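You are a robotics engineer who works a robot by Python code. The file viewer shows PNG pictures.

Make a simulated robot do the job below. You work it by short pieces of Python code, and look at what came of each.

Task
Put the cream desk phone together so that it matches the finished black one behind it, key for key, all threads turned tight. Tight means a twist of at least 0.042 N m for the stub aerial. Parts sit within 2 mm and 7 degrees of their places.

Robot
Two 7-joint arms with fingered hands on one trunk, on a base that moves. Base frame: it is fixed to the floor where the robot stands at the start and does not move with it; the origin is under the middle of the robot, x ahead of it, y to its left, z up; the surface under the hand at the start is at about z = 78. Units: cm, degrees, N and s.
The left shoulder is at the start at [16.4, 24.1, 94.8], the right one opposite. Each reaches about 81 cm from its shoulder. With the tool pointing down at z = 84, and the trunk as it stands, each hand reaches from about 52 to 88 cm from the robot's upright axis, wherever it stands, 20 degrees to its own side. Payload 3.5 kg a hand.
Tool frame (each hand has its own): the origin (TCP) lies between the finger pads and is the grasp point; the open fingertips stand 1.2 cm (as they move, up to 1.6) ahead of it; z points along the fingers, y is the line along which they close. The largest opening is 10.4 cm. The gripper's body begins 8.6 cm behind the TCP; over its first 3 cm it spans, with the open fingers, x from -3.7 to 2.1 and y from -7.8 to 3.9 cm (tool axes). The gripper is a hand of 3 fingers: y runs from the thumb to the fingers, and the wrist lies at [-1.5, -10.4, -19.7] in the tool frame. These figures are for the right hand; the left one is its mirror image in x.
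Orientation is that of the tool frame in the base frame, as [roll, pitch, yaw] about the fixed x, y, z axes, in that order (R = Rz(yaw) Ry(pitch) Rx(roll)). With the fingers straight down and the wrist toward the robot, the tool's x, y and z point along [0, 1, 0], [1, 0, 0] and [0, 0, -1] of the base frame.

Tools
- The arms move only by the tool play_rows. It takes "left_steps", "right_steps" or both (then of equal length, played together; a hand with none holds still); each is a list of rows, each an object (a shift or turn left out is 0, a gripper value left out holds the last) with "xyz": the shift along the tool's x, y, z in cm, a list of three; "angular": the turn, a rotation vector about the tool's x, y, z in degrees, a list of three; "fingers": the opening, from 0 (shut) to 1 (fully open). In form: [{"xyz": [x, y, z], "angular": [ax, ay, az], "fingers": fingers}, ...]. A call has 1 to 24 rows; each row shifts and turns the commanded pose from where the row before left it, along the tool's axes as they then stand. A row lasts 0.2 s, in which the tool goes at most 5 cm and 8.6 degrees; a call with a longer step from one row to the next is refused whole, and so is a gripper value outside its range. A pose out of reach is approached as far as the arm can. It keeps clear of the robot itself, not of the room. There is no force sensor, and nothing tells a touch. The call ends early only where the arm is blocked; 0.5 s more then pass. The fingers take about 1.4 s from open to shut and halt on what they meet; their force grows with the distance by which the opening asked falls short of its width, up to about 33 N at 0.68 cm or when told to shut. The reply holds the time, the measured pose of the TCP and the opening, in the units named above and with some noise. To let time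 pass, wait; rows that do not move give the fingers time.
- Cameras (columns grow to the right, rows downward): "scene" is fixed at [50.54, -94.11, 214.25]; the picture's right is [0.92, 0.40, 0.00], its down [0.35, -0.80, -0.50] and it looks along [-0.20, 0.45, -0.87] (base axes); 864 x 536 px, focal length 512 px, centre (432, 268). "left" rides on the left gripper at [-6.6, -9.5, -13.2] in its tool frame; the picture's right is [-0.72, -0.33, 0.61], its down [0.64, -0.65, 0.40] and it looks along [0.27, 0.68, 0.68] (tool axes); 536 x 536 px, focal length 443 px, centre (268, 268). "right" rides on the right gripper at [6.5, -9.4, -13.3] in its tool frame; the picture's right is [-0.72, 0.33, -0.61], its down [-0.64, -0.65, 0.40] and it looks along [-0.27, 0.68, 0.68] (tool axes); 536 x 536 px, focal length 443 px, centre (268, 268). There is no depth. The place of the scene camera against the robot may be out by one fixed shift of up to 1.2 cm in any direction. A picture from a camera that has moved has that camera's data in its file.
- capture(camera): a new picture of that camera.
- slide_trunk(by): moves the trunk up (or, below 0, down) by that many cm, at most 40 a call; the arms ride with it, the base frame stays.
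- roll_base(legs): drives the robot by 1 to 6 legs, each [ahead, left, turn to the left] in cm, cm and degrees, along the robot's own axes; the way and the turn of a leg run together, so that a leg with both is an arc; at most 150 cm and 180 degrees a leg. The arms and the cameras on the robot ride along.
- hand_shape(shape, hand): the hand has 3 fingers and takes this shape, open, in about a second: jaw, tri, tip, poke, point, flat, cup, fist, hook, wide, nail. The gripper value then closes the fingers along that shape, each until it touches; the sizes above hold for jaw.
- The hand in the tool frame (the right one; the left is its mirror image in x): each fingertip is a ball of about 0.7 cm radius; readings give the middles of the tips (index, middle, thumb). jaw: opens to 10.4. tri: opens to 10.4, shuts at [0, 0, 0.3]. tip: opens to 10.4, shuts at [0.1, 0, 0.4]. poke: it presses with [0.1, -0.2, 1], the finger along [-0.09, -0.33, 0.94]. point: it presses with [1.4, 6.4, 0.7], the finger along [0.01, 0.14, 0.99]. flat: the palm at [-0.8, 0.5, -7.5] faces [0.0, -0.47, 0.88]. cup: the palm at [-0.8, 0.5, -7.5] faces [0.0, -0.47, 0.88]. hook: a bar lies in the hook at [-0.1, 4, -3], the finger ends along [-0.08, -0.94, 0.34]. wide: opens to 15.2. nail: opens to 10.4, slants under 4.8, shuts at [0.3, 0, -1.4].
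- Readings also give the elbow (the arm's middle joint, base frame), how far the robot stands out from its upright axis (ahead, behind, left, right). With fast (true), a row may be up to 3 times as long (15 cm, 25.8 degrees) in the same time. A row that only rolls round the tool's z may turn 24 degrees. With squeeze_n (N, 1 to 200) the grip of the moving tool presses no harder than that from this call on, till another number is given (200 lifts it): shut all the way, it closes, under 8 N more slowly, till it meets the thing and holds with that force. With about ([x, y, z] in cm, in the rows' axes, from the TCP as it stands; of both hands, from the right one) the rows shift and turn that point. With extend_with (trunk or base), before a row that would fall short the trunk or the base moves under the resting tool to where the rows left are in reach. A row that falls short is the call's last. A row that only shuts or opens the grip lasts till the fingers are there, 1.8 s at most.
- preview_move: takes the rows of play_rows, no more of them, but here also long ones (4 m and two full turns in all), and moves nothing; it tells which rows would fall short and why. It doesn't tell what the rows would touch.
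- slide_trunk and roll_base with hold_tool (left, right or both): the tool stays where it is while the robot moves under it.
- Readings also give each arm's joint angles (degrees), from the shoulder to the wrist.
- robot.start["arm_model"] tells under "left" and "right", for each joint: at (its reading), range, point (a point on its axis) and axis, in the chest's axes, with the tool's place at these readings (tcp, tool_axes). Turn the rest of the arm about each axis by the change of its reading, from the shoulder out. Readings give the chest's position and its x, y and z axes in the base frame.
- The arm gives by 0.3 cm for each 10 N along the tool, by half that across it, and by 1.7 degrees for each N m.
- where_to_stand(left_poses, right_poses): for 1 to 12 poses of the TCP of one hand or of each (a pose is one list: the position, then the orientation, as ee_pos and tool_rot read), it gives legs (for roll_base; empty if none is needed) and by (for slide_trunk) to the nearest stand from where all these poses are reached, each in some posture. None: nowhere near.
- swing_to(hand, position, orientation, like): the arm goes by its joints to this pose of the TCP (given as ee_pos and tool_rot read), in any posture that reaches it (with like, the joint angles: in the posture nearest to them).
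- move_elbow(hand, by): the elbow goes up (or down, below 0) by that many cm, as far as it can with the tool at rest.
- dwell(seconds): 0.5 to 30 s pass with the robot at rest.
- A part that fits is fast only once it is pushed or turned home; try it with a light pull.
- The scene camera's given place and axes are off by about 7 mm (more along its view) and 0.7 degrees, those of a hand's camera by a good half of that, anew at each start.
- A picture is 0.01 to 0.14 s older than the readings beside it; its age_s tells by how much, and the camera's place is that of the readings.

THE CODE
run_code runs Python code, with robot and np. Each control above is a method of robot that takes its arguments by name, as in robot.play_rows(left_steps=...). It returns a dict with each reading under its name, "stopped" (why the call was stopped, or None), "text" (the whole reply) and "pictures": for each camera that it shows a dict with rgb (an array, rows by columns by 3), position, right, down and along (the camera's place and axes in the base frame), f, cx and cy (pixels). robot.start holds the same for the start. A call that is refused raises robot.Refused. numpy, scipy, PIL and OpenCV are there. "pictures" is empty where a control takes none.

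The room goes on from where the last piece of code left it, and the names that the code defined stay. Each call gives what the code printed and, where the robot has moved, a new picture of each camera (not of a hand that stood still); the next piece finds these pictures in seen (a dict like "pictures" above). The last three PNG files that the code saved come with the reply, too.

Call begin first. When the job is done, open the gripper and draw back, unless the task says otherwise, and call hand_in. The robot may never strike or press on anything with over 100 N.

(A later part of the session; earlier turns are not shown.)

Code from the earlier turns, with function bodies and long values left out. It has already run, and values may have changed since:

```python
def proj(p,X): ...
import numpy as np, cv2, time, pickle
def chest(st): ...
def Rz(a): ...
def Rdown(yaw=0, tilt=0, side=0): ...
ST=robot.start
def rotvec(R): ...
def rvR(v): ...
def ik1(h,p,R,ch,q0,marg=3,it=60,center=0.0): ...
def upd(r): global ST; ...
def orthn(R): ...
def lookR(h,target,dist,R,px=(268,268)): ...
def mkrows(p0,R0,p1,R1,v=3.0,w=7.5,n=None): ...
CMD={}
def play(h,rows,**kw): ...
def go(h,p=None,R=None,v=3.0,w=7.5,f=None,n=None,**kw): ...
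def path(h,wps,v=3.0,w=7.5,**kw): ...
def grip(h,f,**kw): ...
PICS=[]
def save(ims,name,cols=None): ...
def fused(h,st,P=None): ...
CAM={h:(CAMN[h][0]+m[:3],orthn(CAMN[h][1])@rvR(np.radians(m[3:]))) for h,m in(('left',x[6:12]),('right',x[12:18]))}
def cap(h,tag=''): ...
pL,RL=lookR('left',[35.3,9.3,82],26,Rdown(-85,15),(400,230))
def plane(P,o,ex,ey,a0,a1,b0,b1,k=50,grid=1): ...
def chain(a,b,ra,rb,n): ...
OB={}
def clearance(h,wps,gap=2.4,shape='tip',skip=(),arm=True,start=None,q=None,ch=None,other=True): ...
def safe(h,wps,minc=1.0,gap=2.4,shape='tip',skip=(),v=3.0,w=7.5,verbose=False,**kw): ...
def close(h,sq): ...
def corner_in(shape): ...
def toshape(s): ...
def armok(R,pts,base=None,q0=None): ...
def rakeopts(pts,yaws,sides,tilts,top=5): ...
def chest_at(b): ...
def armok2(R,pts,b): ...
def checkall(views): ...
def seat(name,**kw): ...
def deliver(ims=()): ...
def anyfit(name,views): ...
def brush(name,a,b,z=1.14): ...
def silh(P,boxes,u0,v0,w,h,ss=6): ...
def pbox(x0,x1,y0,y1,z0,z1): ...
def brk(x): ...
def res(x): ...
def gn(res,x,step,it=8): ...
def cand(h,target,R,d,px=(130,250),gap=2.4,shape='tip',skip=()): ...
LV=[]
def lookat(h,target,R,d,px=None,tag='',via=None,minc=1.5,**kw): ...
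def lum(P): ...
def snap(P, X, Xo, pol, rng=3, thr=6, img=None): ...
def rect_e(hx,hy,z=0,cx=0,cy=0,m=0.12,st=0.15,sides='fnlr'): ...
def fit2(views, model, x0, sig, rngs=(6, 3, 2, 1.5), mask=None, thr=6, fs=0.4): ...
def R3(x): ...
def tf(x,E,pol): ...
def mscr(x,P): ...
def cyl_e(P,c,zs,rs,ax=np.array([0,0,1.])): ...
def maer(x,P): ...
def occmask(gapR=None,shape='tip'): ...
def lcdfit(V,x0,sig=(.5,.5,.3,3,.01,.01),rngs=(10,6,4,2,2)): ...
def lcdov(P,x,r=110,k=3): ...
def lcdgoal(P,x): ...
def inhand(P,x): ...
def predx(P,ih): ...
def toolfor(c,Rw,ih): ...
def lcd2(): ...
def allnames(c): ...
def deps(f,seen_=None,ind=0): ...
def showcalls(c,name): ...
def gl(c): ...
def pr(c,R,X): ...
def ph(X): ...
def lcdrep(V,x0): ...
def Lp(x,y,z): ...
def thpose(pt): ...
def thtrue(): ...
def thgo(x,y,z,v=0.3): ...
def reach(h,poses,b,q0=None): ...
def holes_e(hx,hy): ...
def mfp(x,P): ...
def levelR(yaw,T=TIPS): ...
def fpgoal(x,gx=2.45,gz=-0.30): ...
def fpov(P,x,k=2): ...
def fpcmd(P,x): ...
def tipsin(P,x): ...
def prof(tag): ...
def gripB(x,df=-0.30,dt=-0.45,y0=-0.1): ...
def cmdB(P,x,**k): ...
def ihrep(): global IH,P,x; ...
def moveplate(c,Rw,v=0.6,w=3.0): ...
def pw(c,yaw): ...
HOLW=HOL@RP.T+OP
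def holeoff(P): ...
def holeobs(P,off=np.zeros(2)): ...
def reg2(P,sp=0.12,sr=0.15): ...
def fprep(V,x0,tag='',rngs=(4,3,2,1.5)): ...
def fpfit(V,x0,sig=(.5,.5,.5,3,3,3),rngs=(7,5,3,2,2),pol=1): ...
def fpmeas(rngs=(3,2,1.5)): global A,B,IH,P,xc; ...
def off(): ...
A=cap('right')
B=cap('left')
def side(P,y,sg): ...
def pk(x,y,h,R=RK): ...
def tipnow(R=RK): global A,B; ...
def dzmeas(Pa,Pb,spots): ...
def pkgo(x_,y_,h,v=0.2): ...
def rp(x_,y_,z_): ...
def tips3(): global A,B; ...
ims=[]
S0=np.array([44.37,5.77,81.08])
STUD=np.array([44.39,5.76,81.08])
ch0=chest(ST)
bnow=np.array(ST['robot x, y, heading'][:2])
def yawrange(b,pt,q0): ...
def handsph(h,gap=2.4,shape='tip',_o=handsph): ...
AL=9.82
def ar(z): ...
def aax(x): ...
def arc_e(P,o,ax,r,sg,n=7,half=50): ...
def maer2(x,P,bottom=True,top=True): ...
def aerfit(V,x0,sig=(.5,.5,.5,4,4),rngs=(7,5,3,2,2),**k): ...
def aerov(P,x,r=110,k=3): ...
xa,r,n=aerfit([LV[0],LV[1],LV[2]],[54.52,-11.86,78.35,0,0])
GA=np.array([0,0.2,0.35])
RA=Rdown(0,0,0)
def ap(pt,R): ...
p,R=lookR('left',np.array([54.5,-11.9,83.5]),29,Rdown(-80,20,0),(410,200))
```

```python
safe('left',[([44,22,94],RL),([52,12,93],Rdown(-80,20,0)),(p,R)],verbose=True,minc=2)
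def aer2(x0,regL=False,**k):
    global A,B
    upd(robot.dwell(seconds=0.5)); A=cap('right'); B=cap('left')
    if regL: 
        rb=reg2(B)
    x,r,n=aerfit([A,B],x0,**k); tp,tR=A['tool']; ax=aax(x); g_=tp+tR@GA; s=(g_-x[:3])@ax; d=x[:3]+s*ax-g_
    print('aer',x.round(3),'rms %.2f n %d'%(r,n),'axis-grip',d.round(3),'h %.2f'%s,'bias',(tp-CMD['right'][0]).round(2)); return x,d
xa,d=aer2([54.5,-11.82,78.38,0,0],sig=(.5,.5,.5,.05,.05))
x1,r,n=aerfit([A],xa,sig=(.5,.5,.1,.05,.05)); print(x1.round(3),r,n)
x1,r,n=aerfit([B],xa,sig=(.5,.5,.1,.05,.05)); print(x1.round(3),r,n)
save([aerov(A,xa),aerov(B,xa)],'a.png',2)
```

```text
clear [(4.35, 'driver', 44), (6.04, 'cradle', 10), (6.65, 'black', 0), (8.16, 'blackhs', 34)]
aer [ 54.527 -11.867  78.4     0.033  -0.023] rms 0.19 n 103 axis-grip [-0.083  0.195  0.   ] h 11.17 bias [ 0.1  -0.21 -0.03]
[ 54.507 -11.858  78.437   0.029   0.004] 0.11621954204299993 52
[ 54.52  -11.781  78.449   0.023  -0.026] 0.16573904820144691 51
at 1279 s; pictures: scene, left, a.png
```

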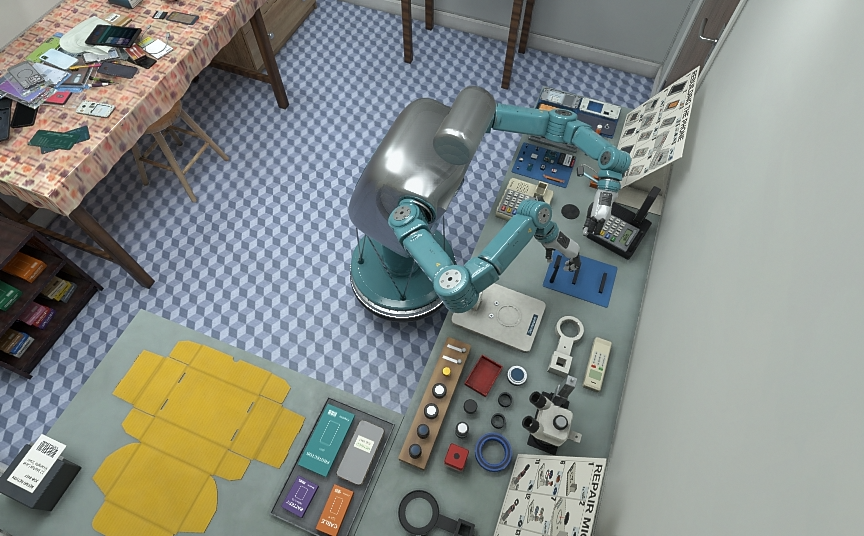

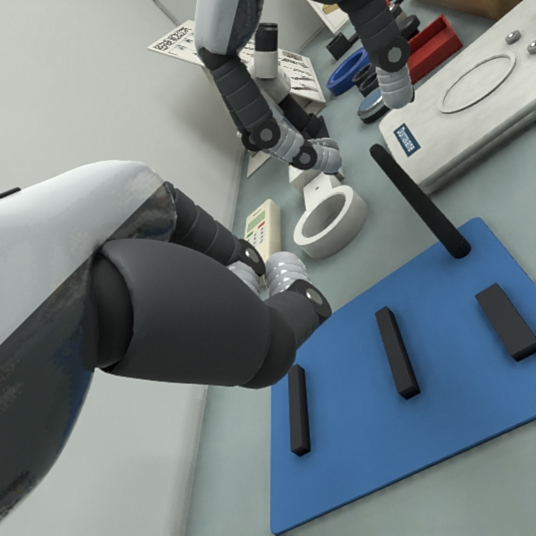

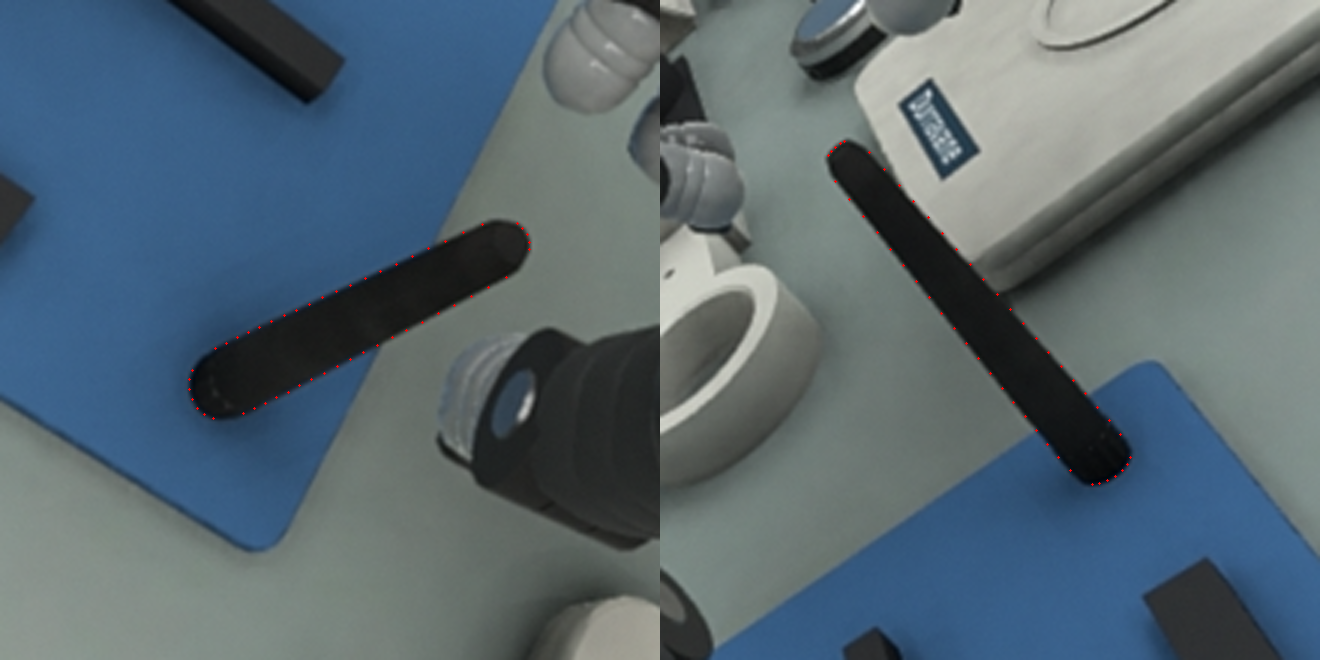

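```python
vs=(.5,.5,.5,.05,.05)
go('right',CMD['right'][0]+d+[0,0,-2.5],RA,v=0.8); xa,d=aer2(xa,sig=vs)
go('right',CMD['right'][0]+d+[0,0,-3.2],RA,v=0.8); xa,d=aer2(xa,sig=vs)
if np.abs(d).max()>0.07: go('right',CMD['right'][0]+d+[0,0,-0.2],RA,v=0.3); xa,d=aer2(xa,sig=vs)
grip('right',0.15,squeeze_n=5); xa,d=aer2(xa); print(ST['right_fingertips'])
save([aerov(A,xa),aerov(B,xa)],'a.png',2)
```

```text
aer [ 54.524 -11.91   78.356   0.065  -0.049] rms 0.22 n 95 axis-grip [-0.021 -0.11  -0.   ] h 8.72 bias [ 0.12 -0.14 -0.03]
aer [ 54.511 -11.81   78.411   0.106  -0.088] rms 0.24 n 82 axis-grip [ 0.035 -0.044 -0.   ] h 5.52 bias [0.07 0.   0.03]
aer [ 54.5   -11.798  78.414   0.223  -0.177] rms 0.26 n 77 axis-grip [ 0.036 -0.044 -0.   ] h 5.52 bias [0.07 0.   0.03]
[[0.78, 1.54, 0.32], [-0.94, 1.43, 0.24], [-0.01, -1.39, 0.21]]
at 1284 s; pictures: scene, right, a.png
```

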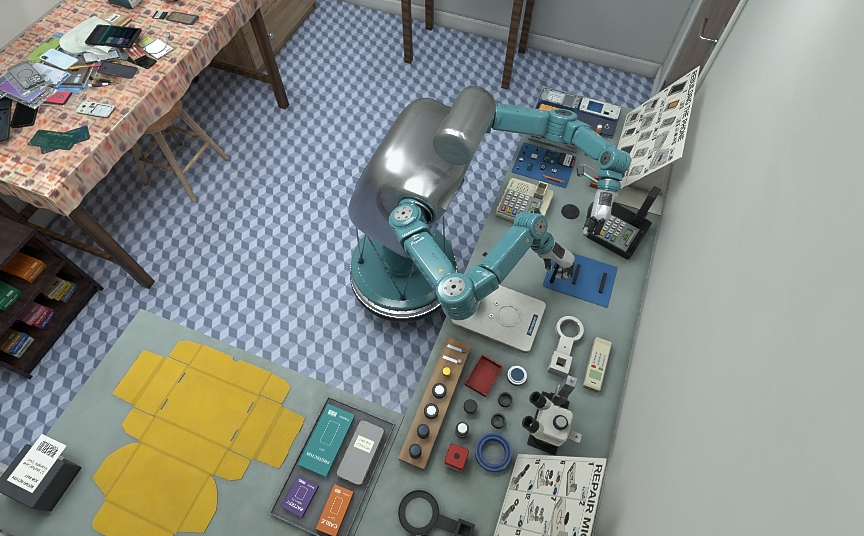

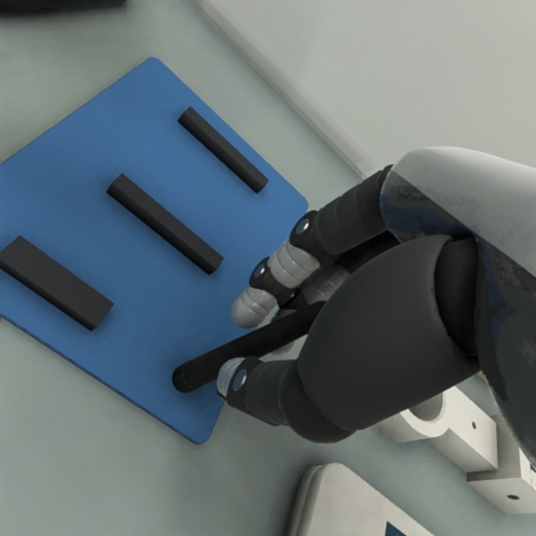

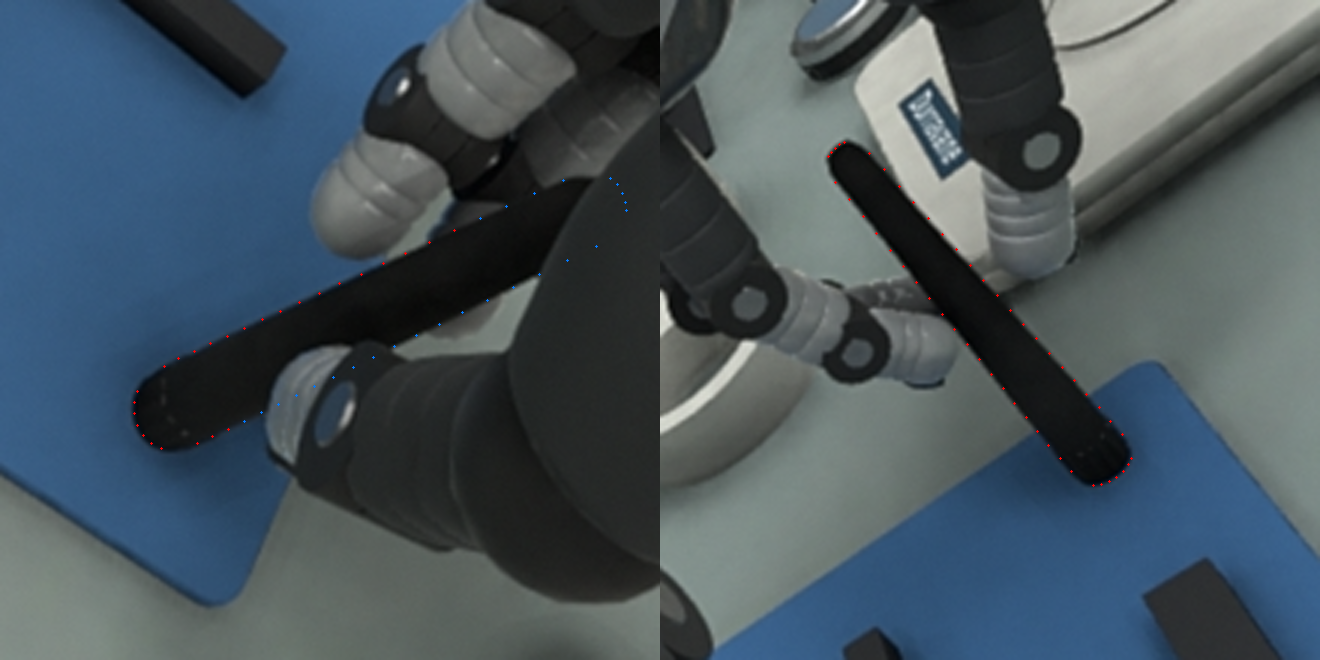

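```python
close('right',5); xa,d=aer2(xa); print(ST['right_fingertips'],ST['right_finger_gap'])
save([aerov(A,xa),aerov(B,xa)],'a.png',2)
```

```text
close [(1.2, 0.53, 1.88), (1.7, 0.45, 1.79), (2.2, 0.45, 1.79)]
aer [ 54.448 -11.806  78.423  -1.225  -0.186] rms 0.31 n 68 axis-grip [-0.157 -0.053 -0.004] h 5.50 bias [0.07 0.   0.03]
[[0.92, 0.67, 0.43], [-0.91, 0.67, 0.38], [-0.08, -1.12, 0.32]] 0.45
at 1287 s; pictures: scene, right, a.png
```

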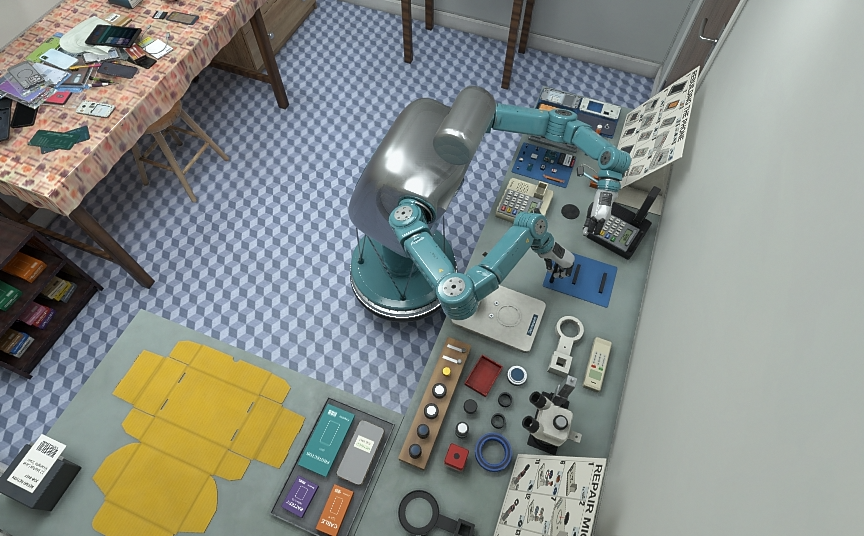

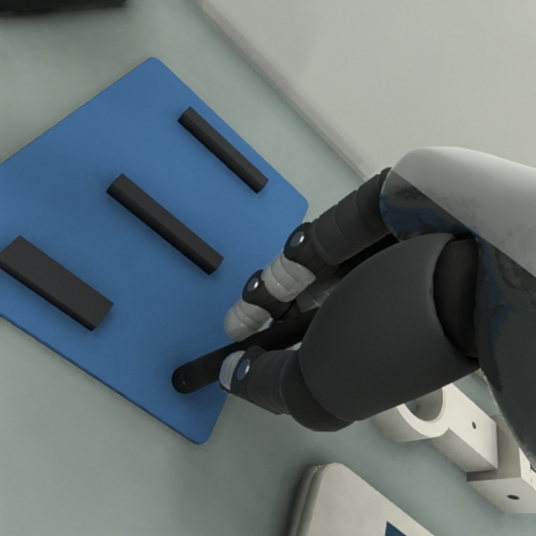

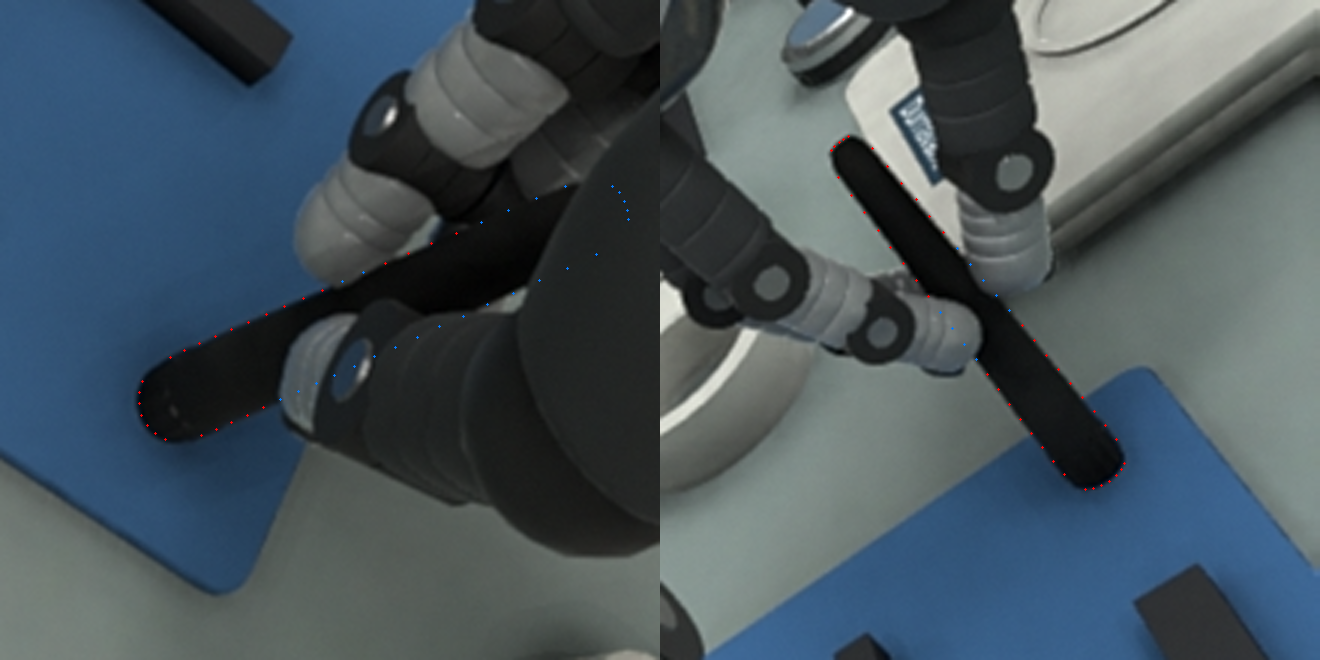

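```python
def aih(x,P): tp,tR=P['tool']; return tR.T@(x[:3]-tp),tR.T@aax(x)
def apred(tool,ih): tp,tR=tool; a=tR@ih[1]; return np.r_[tp+tR@ih[0],np.degrees(np.arctan2(a[0],a[2])),np.degrees(np.arctan2(a[1],a[2]))]
AH=aih(xa,A); print(AH)
go('right',CMD['right'][0]+[0,0,0.7],RA,v=0.3)
for k in range(3):
    xa,d=aer2(apred(fused('right',ST),AH)); AH=aih(xa,A); print('   ih',AH[0].round(3),AH[1].round(4),ST['right_fingertips']); upd(robot.dwell(seconds=1.5))
```

```text
(array([-0.023,  0.173,  5.854]), array([-0.005, -0.024, -1.   ]))
aer [ 54.431 -11.829  78.974  -1.169  -0.287] rms 0.33 n 65 axis-grip [-0.175 -0.046 -0.004] h 5.50 bias [ 0.08 -0.04 -0.12]
   ih [-0.005  0.149  5.857] [-0.007 -0.022 -1.   ] [[0.92, 0.67, 0.43], [-0.91, 0.67, 0.38], [-0.08, -1.12, 0.32]]
aer [ 54.431 -11.828  78.974  -1.181  -0.335] rms 0.32 n 65 axis-grip [-0.175 -0.045 -0.004] h 5.50 bias [ 0.08 -0.04 -0.12]
   ih [0.    0.15  5.857] [-0.008 -0.023 -1.   ] [[0.92, 0.67, 0.43], [-0.91, 0.67, 0.38], [-0.08, -1.12, 0.32]]
aer [ 54.439 -11.832  78.972  -1.045  -0.609] rms 0.36 n 64 axis-grip [-0.158 -0.075 -0.004] h 5.50 bias [ 0.08 -0.04 -0.12]
   ih [-0.003  0.154  5.856] [-0.013 -0.02  -1.   ] [[0.92, 0.67, 0.43], [-0.91, 0.67, 0.38], [-0.09, -1.07, 0.19]]
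at 1294 s; pictures: scene, right
```

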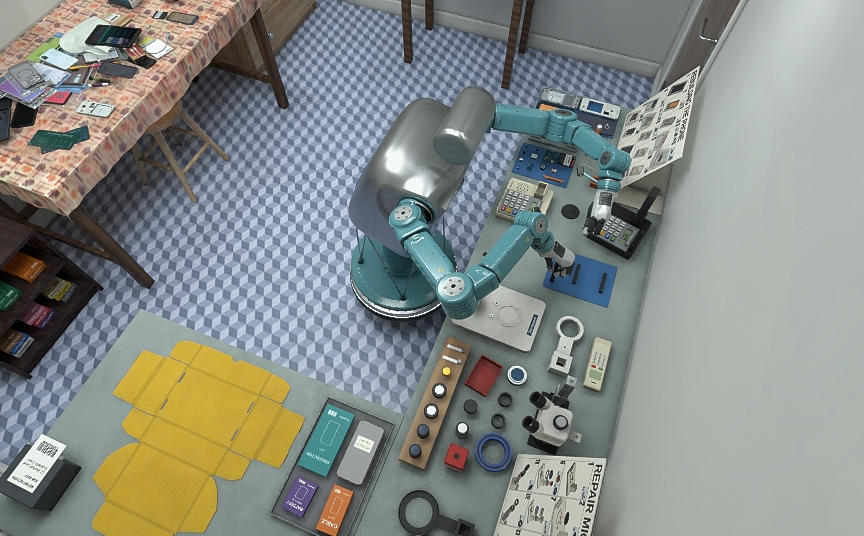

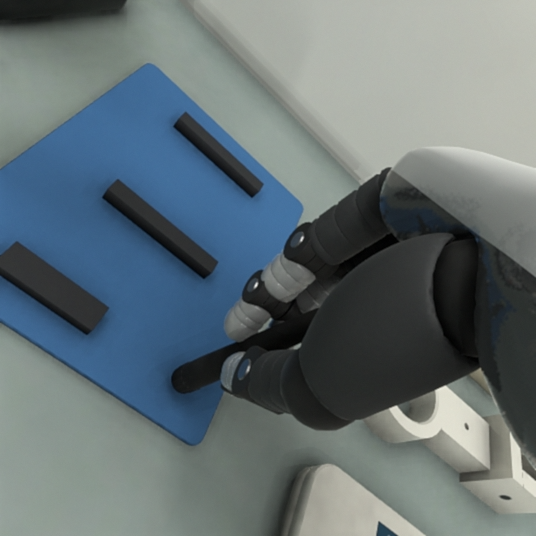

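```python
def vis_own(h,p,R,X):
    c=p+R@CAM[h][0]; Rc=R@CAM[h][1]; uv=pr(c,Rc,X); g=(uv.min(1)>12)&(uv.max(1)<524)
    u,v=uv.T
    if h=='left': own=((u<338)&(v>245)&(v<395)&(u<338-(np.abs(v-310))*0.6))|((u<270)&(v>150)&(v<395)&(v>150+np.maximum(u-150,0)*0.8))
    return g&~own,uv,c
def seg_hit(c,X,name):
    o,hs,Rb=OB[name]; t=np.linspace(0,0.97,80)[:,None]; Q=(c+t*(X-c)-o)@Rb; return (np.abs(Q)<hs).all(1).any()
XA=STUD+np.array([[0,0,z] for z in(0,1,3,5,7,9,10.5)])
res_=[]
for yw in(-75,-85,-95,-105,-115):
  for tl in(15,25,32):
    for px in((350,215),(370,225),(385,200),(350,180)):
      for dd in(24,28):
        R=Rdown(yw,tl,0); p,_=lookR('left',STUD+[0,0,1],dd,R,px)
        g1_,uv,c=vis_own('left',p,R,XA); g2_,_,_=vis_own('left',p,R,HOLW)
        if not g1_.all() or g2_.sum()<25 or seg_hit(c,STUD+[0,0,0.3],'cradle') or seg_hit(c,STUD+[0,0,0.3],'ridge'): continue
        cl=clearance('left',[(p,R)],start=(p,R),other=False)
        res_.append((round(cl[0][0],1),cl[0][1],yw,tl,px,dd,p.round(1).tolist(),c.round(1).tolist(),int(g2_.sum())))
for r_ in sorted(res_,reverse=True)[:14]: print(r_)
```

```text
at 1294 s; pictures: none, as the robot has not moved
```

```python
res_=[]
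for yw in(-45,-55,-65,-75,-85,-95,-105):
  for tl in(10,18,26):
   for sd in(-20,0,20):
    for px in((350,215),(370,225),(340,190),(320,180),(370,180)):
      for dd in(26,31):
        R=Rdown(yw,tl,sd); p,_=lookR('left',STUD+[0,0,1],dd,R,px)
        g1_,uv,c=vis_own('left',p,R,XA); g2_,_,_=vis_own('left',p,R,HOLW)
        if not g1_.all() or g2_.sum()<20 or seg_hit(c,STUD+[0,0,0.35],'cradle') or seg_hit(c,STUD+[0,0,0.35],'ridge'): continue
        cl=clearance('left',[(p,R)],start=(p,R),other=False,arm=False)
        v_=STUD-c; res_.append((round(cl[0][0],1),cl[0][1],yw,tl,sd,px,dd,p.round(1).tolist(),c.round(1).tolist(),int(g2_.sum()),round(np.degrees(np.arctan2(v_[1],v_[0]))),round(np.degrees(np.arcsin(-v_[2]/np.linalg.norm(v_))))))
print(len(res_))
for r_ in sorted([r for r in res_ if r[0]>3],key=lambda r:r[-1])[:25]: print(r_)
```

```text
100
(4.3, 'cradle', -95, 18, 20, (320, 180), 31, [47.7, 21.3, 85.6], [38.2, 34.5, 93.0], 21, -78, 22)
(3.4, 'cradle', -65, 18, 20, (350, 215), 31, [39.3, 19.3, 88.3], [24.5, 25.9, 95.7], 35, -45, 27)
(4.7, 'cradle', -45, 10, 20, (320, 180), 31, [35.1, 17.9, 87.8], [19.7, 18.2, 96.8], 45, -27, 30)
(6.2, 'cradle', -45, 18, 20, (370, 225), 31, [35.6, 16.4, 89.7], [19.4, 17.6, 97.1], 45, -25, 30)
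(3.7, 'cradle', -55, 10, 20, (320, 180), 31, [37.3, 19.3, 87.8], [22.2, 22.3, 96.8], 45, -37, 30)
(5.4, 'cradle', -55, 18, 20, (370, 225), 31, [37.6, 17.8, 89.7], [21.9, 21.8, 97.1], 40, -35, 30)
(3.4, 'cradle', -65, 10, 20, (320, 180), 31, [39.8, 20.3, 87.8], [25.5, 25.9, 96.8], 43, -47, 30)
(3.4, 'cradle', -75, 10, 20, (320, 180), 31, [42.4, 20.9, 87.8], [29.2, 28.9, 96.8], 28, -57, 30)
(3.3, 'cradle', -45, 18, 0, (350, 215), 31, [37.7, 19.0, 87.3], [23.9, 23.9, 97.6], 45, -42, 31)
(5.5, 'cradle', -45, 10, 20, (340, 190), 31, [35.7, 17.5, 89.1], [20.3, 17.8, 98.2], 45, -27, 32)
(4.8, 'cradle', -55, 10, 20, (340, 190), 31, [37.8, 18.8, 89.1], [22.8, 21.8, 98.2], 45, -37, 32)
(4.4, 'cradle', -65, 10, 20, (340, 190), 31, [40.2, 19.8, 89.1], [25.9, 25.3, 98.2], 27, -47, 32)
(4.1, 'cradle', -45, 18, 0, (370, 225), 31, [38.6, 18.9, 88.6], [24.8, 23.8, 98.8], 45, -43, 34)
(3.5, 'cradle', -55, 18, 0, (370, 225), 31, [40.9, 19.7, 88.6], [28.2, 26.9, 98.8], 26, -53, 34)
(6.4, 'cradle', -45, 10, 20, (350, 215), 31, [35.7, 16.0, 90.2], [20.4, 16.4, 99.3], 45, -24, 35)
(6.2, 'cradle', -45, 10, 20, (370, 180), 31, [37.0, 18.3, 90.4], [21.7, 18.7, 99.5], 42, -30, 35)
(5.9, 'cradle', -55, 10, 20, (350, 215), 31, [37.7, 17.4, 90.2], [22.6, 20.4, 99.3], 40, -34, 35)
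(3.5, 'cradle', -45, 10, 0, (340, 190), 31, [38.0, 19.5, 87.9], [25.4, 23.3, 99.8], 45, -43, 36)
(3.4, 'cradle', -55, 10, 0, (340, 190), 31, [40.5, 20.4, 87.9], [28.7, 26.3, 99.8], 40, -53, 36)
(4.2, 'cradle', -45, 10, 0, (370, 180), 31, [39.7, 20.5, 88.6], [27.0, 24.3, 100.5], 38, -47, 37)
(7.4, 'cradle', -45, 10, 20, (370, 225), 31, [36.5, 15.6, 91.5], [21.1, 15.9, 100.5], 44, -24, 37)
(3.7, 'cradle', -45, 10, 20, (370, 225), 26, [40.2, 14.0, 88.6], [24.8, 14.3, 97.7], 20, -24, 38)
(3.3, 'cradle', -45, 10, -20, (370, 225), 31, [41.9, 20.1, 88.0], [32.7, 27.7, 101.3], 34, -62, 39)
(4.9, 'cradle', -45, 10, 0, (350, 215), 31, [38.3, 18.4, 89.2], [25.7, 22.2, 101.2], 45, -41, 39)
(4.3, 'cradle', -55, 10, 0, (350, 215), 31, [40.6, 19.2, 89.2], [28.8, 25.2, 101.2], 33, -51, 39)
at 1294 s; pictures: none, as the robot has not moved
```

```python
OB.pop('aerial',None);OB.pop('aerial2',None)
RLa=Rdown(-95,18,20); pLa,_=lookR('left',STUD+[0,0,1],31,RLa,(325,185)); print(pLa)
safe('left',[([52,14,94],Rdown(-85,20,5)),(pLa+[0,1,5],RLa),(pLa,RLa)],verbose=True,minc=2)
def upright(yaw,ih=None):
    ih=ih or AH; R=Rdown(yaw,0,0); a=R@ih[1]; w=np.cross(a,[0,0,1.]); return orthn(rvR(w*np.arcsin(np.linalg.norm(w))/max(np.linalg.norm(w),1e-9))@R)
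def apose(base,yaw,ih=None):
    ih=ih or AH; R=upright(yaw,ih); return np.array(base,float)-R@ih[0],R
wps=[apose([54.4,-11.8,84],0),apose([49,-3,84.5],45),apose(STUD+[0,0,3.2],90),apose(STUD+[0,0,1.9],90)]
safe('right',wps,gap=0.6,shape='tri',verbose=True,v=1.5,w=5)
xa,d=aer2(apred(fused('right',ST),AH),regL=True); AH=aih(xa,A); print('   ih',AH[0].round(3),AH[1].round(4),ST['right_fingertips'],(xa[:3]-STUD).round(3))
save([aerov(A,xa),aerov(B,xa)],'a.png',2)
```

```text
[47.615 21.152 86.053]
clear [(4.29, 'driver', 44), (4.4, 'cradle', 10), (4.65, 'phone', 0), (6.45, 'table', 0)]
clear [(5.32, 'ridge', 17), (5.81, 'mblock', 61), (6.1, 'fplate', 17), (6.61, 'phone', 17)]
aer [44.44   5.604 82.969 -1.818 -1.463] rms 0.40 n 53 axis-grip [-0.131 -0.348 -0.013] h 5.53 bias [ 0.08 -0.11  0.03]
   ih [0.014 0.116 5.897] [ 0.021 -0.048 -0.999] [[0.92, 0.67, 0.43], [-0.91, 0.67, 0.38], [-0.07, -1.0, 0.31]] [ 0.05  -0.156  1.889]
at 1302 s; pictures: scene, right, left, a.png
```

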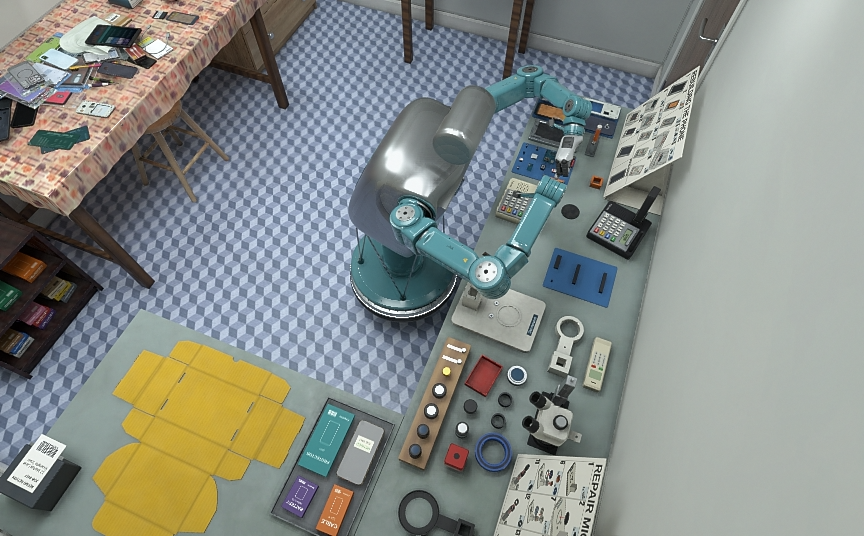

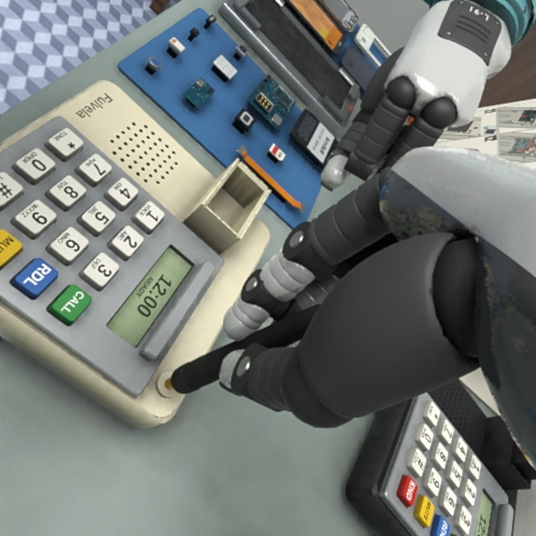

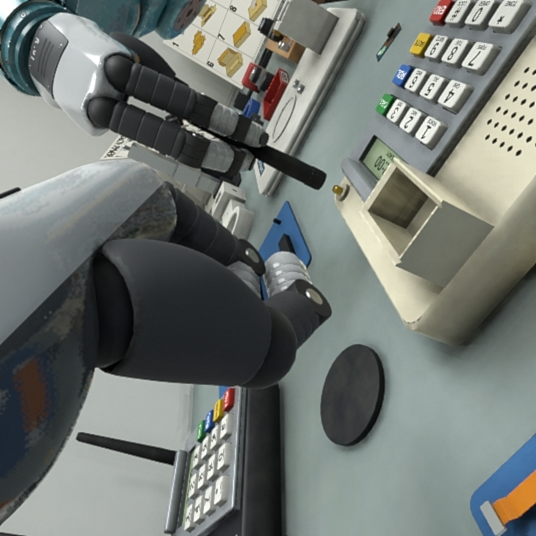

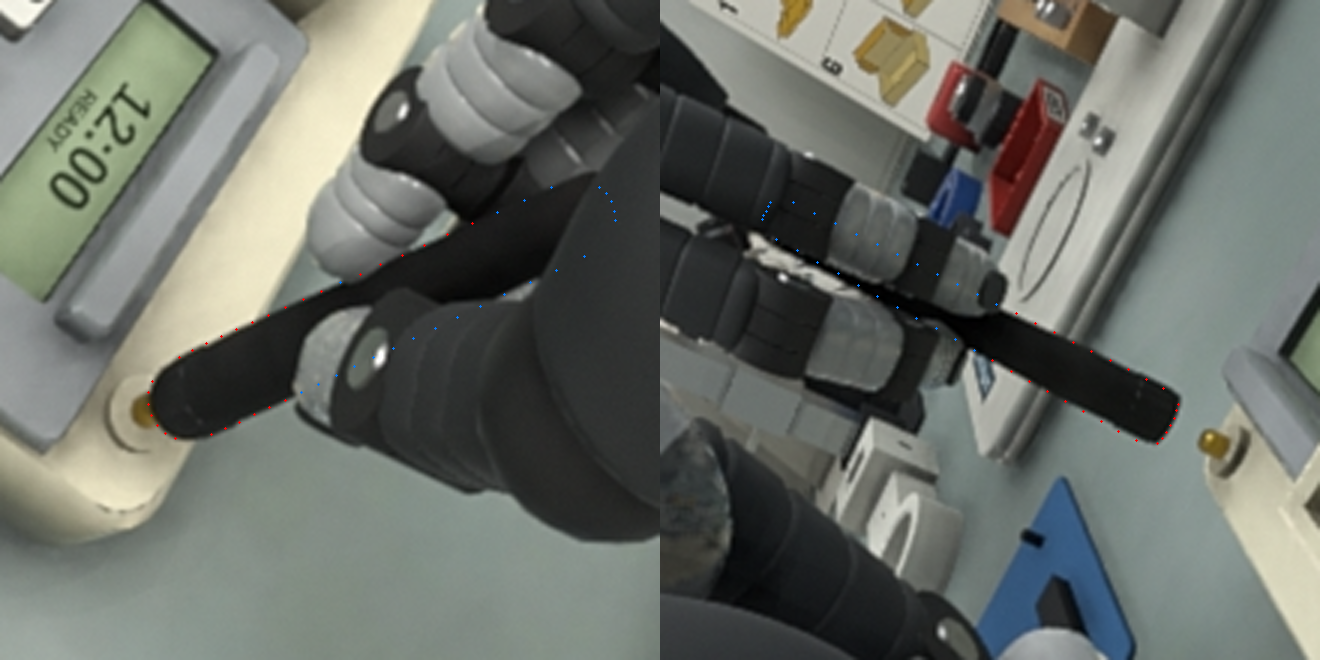

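```python
AH=(np.array([-0.003,0.152,5.857]),np.array([-0.009,-0.022,-1.])/np.linalg.norm([0.009,0.022,1]))
print(reg2(A))
def studov(P,x=None,r=30,k=10):
    u,v=proj(P,STUD+[0,0,1.0]); u0,v0=int(u)-r,int(v)-r
    im=cv2.resize(cv2.getRectSubPix(np.ascontiguousarray(P['rgb']),(2*r,2*r),(u0+r-.5,v0+r-.5)),None,fx=k,fy=k,interpolation=cv2.INTER_CUBIC)
    t=np.linspace(0,2*np.pi,40); C=np.c_[np.cos(t),np.sin(t),0*t]
    L_=[(STUD+[0,0,z]+r_*C,(255,0,0)) for z,r_ in((0,0.64),(0.27,0.64),(0.88,0.25))]
    if x is not None:
        ax=aax(x); Cc=C-(C@ax)[:,None]*ax; L_+=[(x[:3]+z*ax+0.65*Cc,(0,255,255)) for z in(0,1.2)]
    for X,col in L_: cv2.polylines(im,[np.round(((proj(P,X)-[u0,v0])*k-.5)*16).astype(np.int32)],False,col,1,cv2.LINE_AA,4)
    return im
xp=apred(A['tool'],AH); print('pred',(xp[:3]-STUD).round(3),xp[3:].round(2))
xa,r,n=aerfit([A,B],xp,sig=(.5,.5,.5,.3,.3),rngs=(4,3,2),top=False); print((xa[:3]-STUD).round(3),xa[3:].round(2),r,n)
save([studov(A,xp),studov(B,xp)],'a.png',2)
```

```text
(45, [-0.08, -0.01, 0.01, -0.05, 0.03, -0.01], 0.08)
pred [-0.022 -0.146  1.931] [-0.07  0.06]
[-0.025 -0.177  1.883] [-0.75  0.35] 0.17165974067465653 50
at 1302 s; pictures: a.png
```

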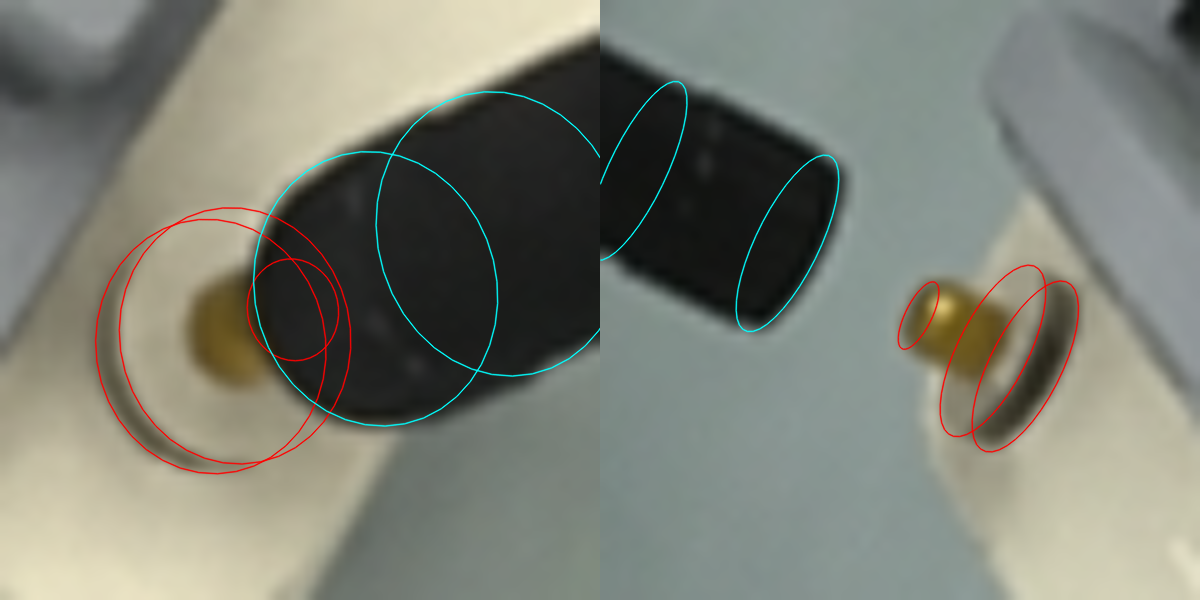

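```python
def ameas(show_=True,sig=(.5,.5,.5,.5,.5)):
    global A,B,xa
    upd(robot.dwell(seconds=0.5)); A=cap('right'); B=cap('left'); rb=reg2(B)
    try: ra=reg2(A) if (lambda uv:((uv.min(1)>12)&(uv.max(1)<524)).sum()>12)(proj(A,HOLW)) else None
    except Exception: ra=None
    xp=apred(A['tool'],AH); xa,r,n=aerfit([A,B],xp,sig=sig,rngs=(4,3,2),top=False)
    print('t%.0f'%ST['t'],'pred',(xp[:3]-STUD).round(2),'fit',(xa[:3]-STUD).round(2),xa[3:].round(1),'rms %.2f'%r,'tool-cmd',(A['tool'][0]-CMD['right'][0]).round(2),'reg',ra and (ra[0],ra[2]),rb[1][:3],'tips',np.array(ST['right_fingertips']).tolist())
    return xa[:3]-STUD
o=xa[:3]-STUD
go('right',CMD['right'][0]+[-o[0],-o[1],1.1-o[2]],v=0.3); o=ameas()
for k in range(2):
    if np.abs(o[:2]).max()<0.045: break
    go('right',CMD['right'][0]+[-o[0],-o[1],1.05-o[2]],v=0.2); o=ameas()
if np.abs(o[:2]).max()<0.07:
    go('right',CMD['right'][0]+[0,0,0.75-o[2]],v=0.15); o=ameas()
    go('right',CMD['right'][0]+[0,0,-0.2],v=0.1); o=ameas()
save([studov(A,xa),studov(B,xa)],'a.png',2)
```

```text
t1303 pred [0.01 0.1  1.1 ] fit [0.01 0.06 1.03] [-0.8  0.3] rms 0.22 tool-cmd [ 0.   -0.06 -0.02] reg (45, 0.07) [0.01, -0.12, -0.04] tips [[0.92, 0.67, 0.43], [-0.91, 0.67, 0.38], [-0.07, -1.0, 0.31]]
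t1304 pred [0.02 0.09 1.1 ] fit [0.01 0.06 1.03] [-0.8  0.3] rms 0.20 tool-cmd [ 0.02 -0.   -0.04] reg (45, 0.07) [0.01, -0.12, -0.03] tips [[0.92, 0.67, 0.43], [-0.91, 0.67, 0.38], [-0.07, -1.0, 0.31]]
t1305 pred [-0.04 -0.03  1.18] fit [-0.04 -0.07  1.15] [-0.9  0.4] rms 0.16 tool-cmd [-0.02 -0.07  0.03] reg (45, 0.06) [0.01, -0.12, -0.03] tips [[0.92, 0.67, 0.43], [-0.91, 0.67, 0.38], [-0.07, -1.0, 0.31]]
t1306 pred [ 0.03 -0.01  0.76] fit [-0.01 -0.01  0.73] [-0.1  0.1] rms 0.16 tool-cmd [ 0.04 -0.05 -0.  ] reg (45, 0.06) [-0.0, -0.11, -0.03] tips [[0.92, 0.67, 0.43], [-0.91, 0.67, 0.38], [-0.07, -1.0, 0.31]]
t1308 pred [ 0.04 -0.01  0.7 ] fit [-0.   -0.02  0.73] [-0.1  0.2] rms 0.17 tool-cmd [ 0.05 -0.05  0.14] reg (45, 0.07) [-0.03, -0.09, -0.02] tips [[0.92, 0.67, 0.43], [-0.91, 0.67, 0.38], [-0.07, -1.0, 0.31]]
at 1307 s; pictures: scene, right, a.png
```

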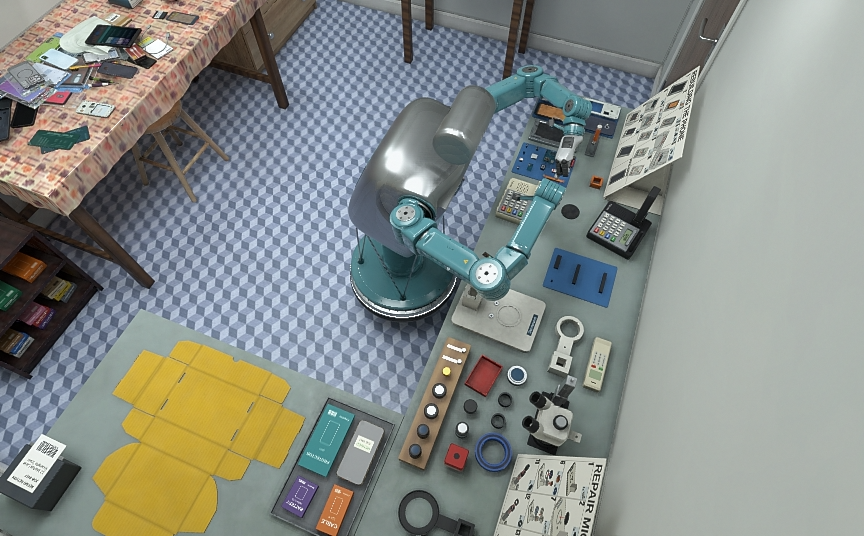

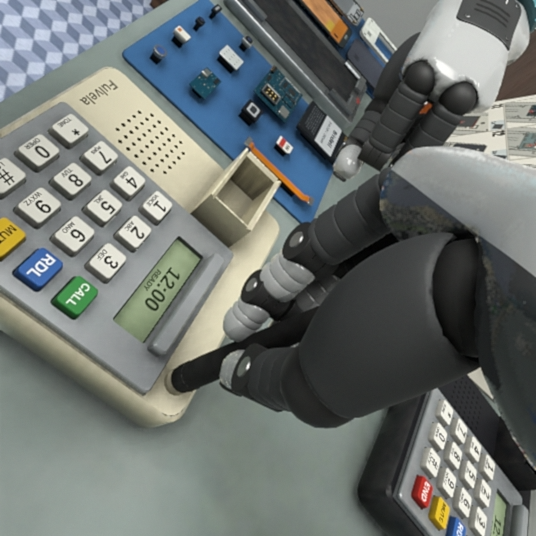

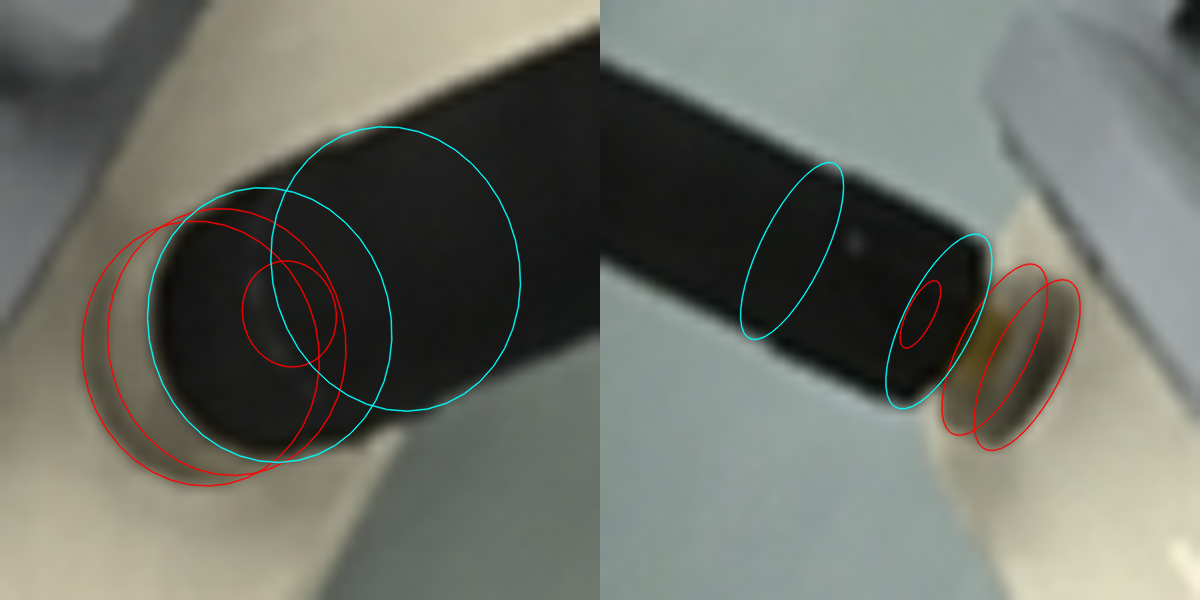

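```python
def bxyA(y): return np.r_[np.interp(y,[0,90],[0.15,0.02]),np.interp(y,[0,90],[-0.1,-0.05]),0]
tp,tR=A['tool']; AH=(tR.T@(np.r_[STUD[:2],xa[2]]-tp),tR.T@np.array([0,0,1.])); print(AH)
def turnto(y0,y1,zb,w=5.0,bf=bxyA):
    n=max(1,int(np.ceil(abs(y1-y0)/w))); rows=[]; p0,R0=CMD['right']; wps=[]
    z0=(p0+R0@AH[0])[2]+bf(y0)[2]-STUD[2]
    for i in range(1,n+1):
        y=y0+(y1-y0)*i/n; p,R=apose(STUD+[0,0,z0+(zb-z0)*i/n],y); wps.append((p-bf(y),R))
    for p,R in wps:
        rows.append(dict(xyz=(R0.T@(p-p0)).tolist(),angular=np.degrees(rotvec(R0.T@R)).tolist())); p0,R0=p,R
    return rows,wps
print(mkrows(*CMD['right'],CMD['right'][0]+[0,0,1],Rz(-5)@CMD['right'][1],n=1)); print(turnto(90,85,0.65)[0])
print(gl(play.__code__),gl(path.__code__))
print(clearance('right',turnto(90,-50,0.5,w=20)[1],gap=0.6,shape='tri'))
```

```text
(array([0.037, 0.156, 5.83 ]), array([-0.011, -0.021, -1.   ]))
[{'xyz': [-0.012903708307029407, -0.020354961638026494, -0.9997095427416106], 'angular': [0.06451854153514458, 0.10177480819012946, 4.998547713707902]}]
[{'xyz': [-0.01988423759224812, -0.0009905119222787758, -0.06372985715523342], 'angular': [0.0974103019128972, 0.2206511711064342, 4.997140547243775]}]
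{'upd', 'chest', 'pose', 'print', 'LOG', 'range', 'rvR', 'np', 'len', 'sync', 'err', 'robot', 'CMD', 'RuntimeError'} {'np', 'len', 'play', 'float', 'mkrows', 'CMD'}
[(3.95, 'ridge', 0), (4.08, 'otherarm', 55), (4.74, 'fplate', 0), (5.18, 'phone', 17)]
at 1307 s; pictures: none, as the robot has not moved
```

```python
YW=90
def turn(y1,zb,w=5.0,bf=None):
    global YW
    rows,_=turnto(YW,y1,zb,w,bf or bxyA); play('right',rows); YW=y1
for y1,zb in((60,0.62),(30,0.60),(0,0.57)):
    turn(y1,zb); print('yaw',y1,end=' '); o=ameas()
save([studov(A,xa),studov(B,xa)],'a.png',2)
```

```text
yaw 60 t1310 pred [-0.01  0.01  0.76] fit [-0.02 -0.01  0.73] [0. 0.] rms 0.25 tool-cmd [ 0.07 -0.05  0.14] reg (28, 0.04) [0.05, -0.13, -0.03] tips [[0.93, 0.59, 0.43], [-0.76, 0.67, 0.41], [-0.07, -1.0, 0.31]]
yaw 30 t1312 pred [0.03 0.08 0.75] fit [-0.02  0.02  0.73] [-0. -0.] rms 0.19 tool-cmd [ 0.14 -0.01  0.15] reg None [0.05, -0.12, -0.01] tips [[0.93, 0.59, 0.43], [-0.94, 0.65, 0.43], [-0.07, -1.0, 0.31]]
yaw 0 t1314 pred [-0.01  0.04  0.63] fit [-0.05  0.04  0.7 ] [ 0.2 -0.4] rms 0.21 tool-cmd [ 0.15 -0.09  0.06] reg None [0.06, -0.13, -0.01] tips [[0.82, 0.68, 0.46], [-0.94, 0.65, 0.43], [-0.07, -1.0, 0.31]]
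at 1314 s; pictures: scene, right, a.png
```

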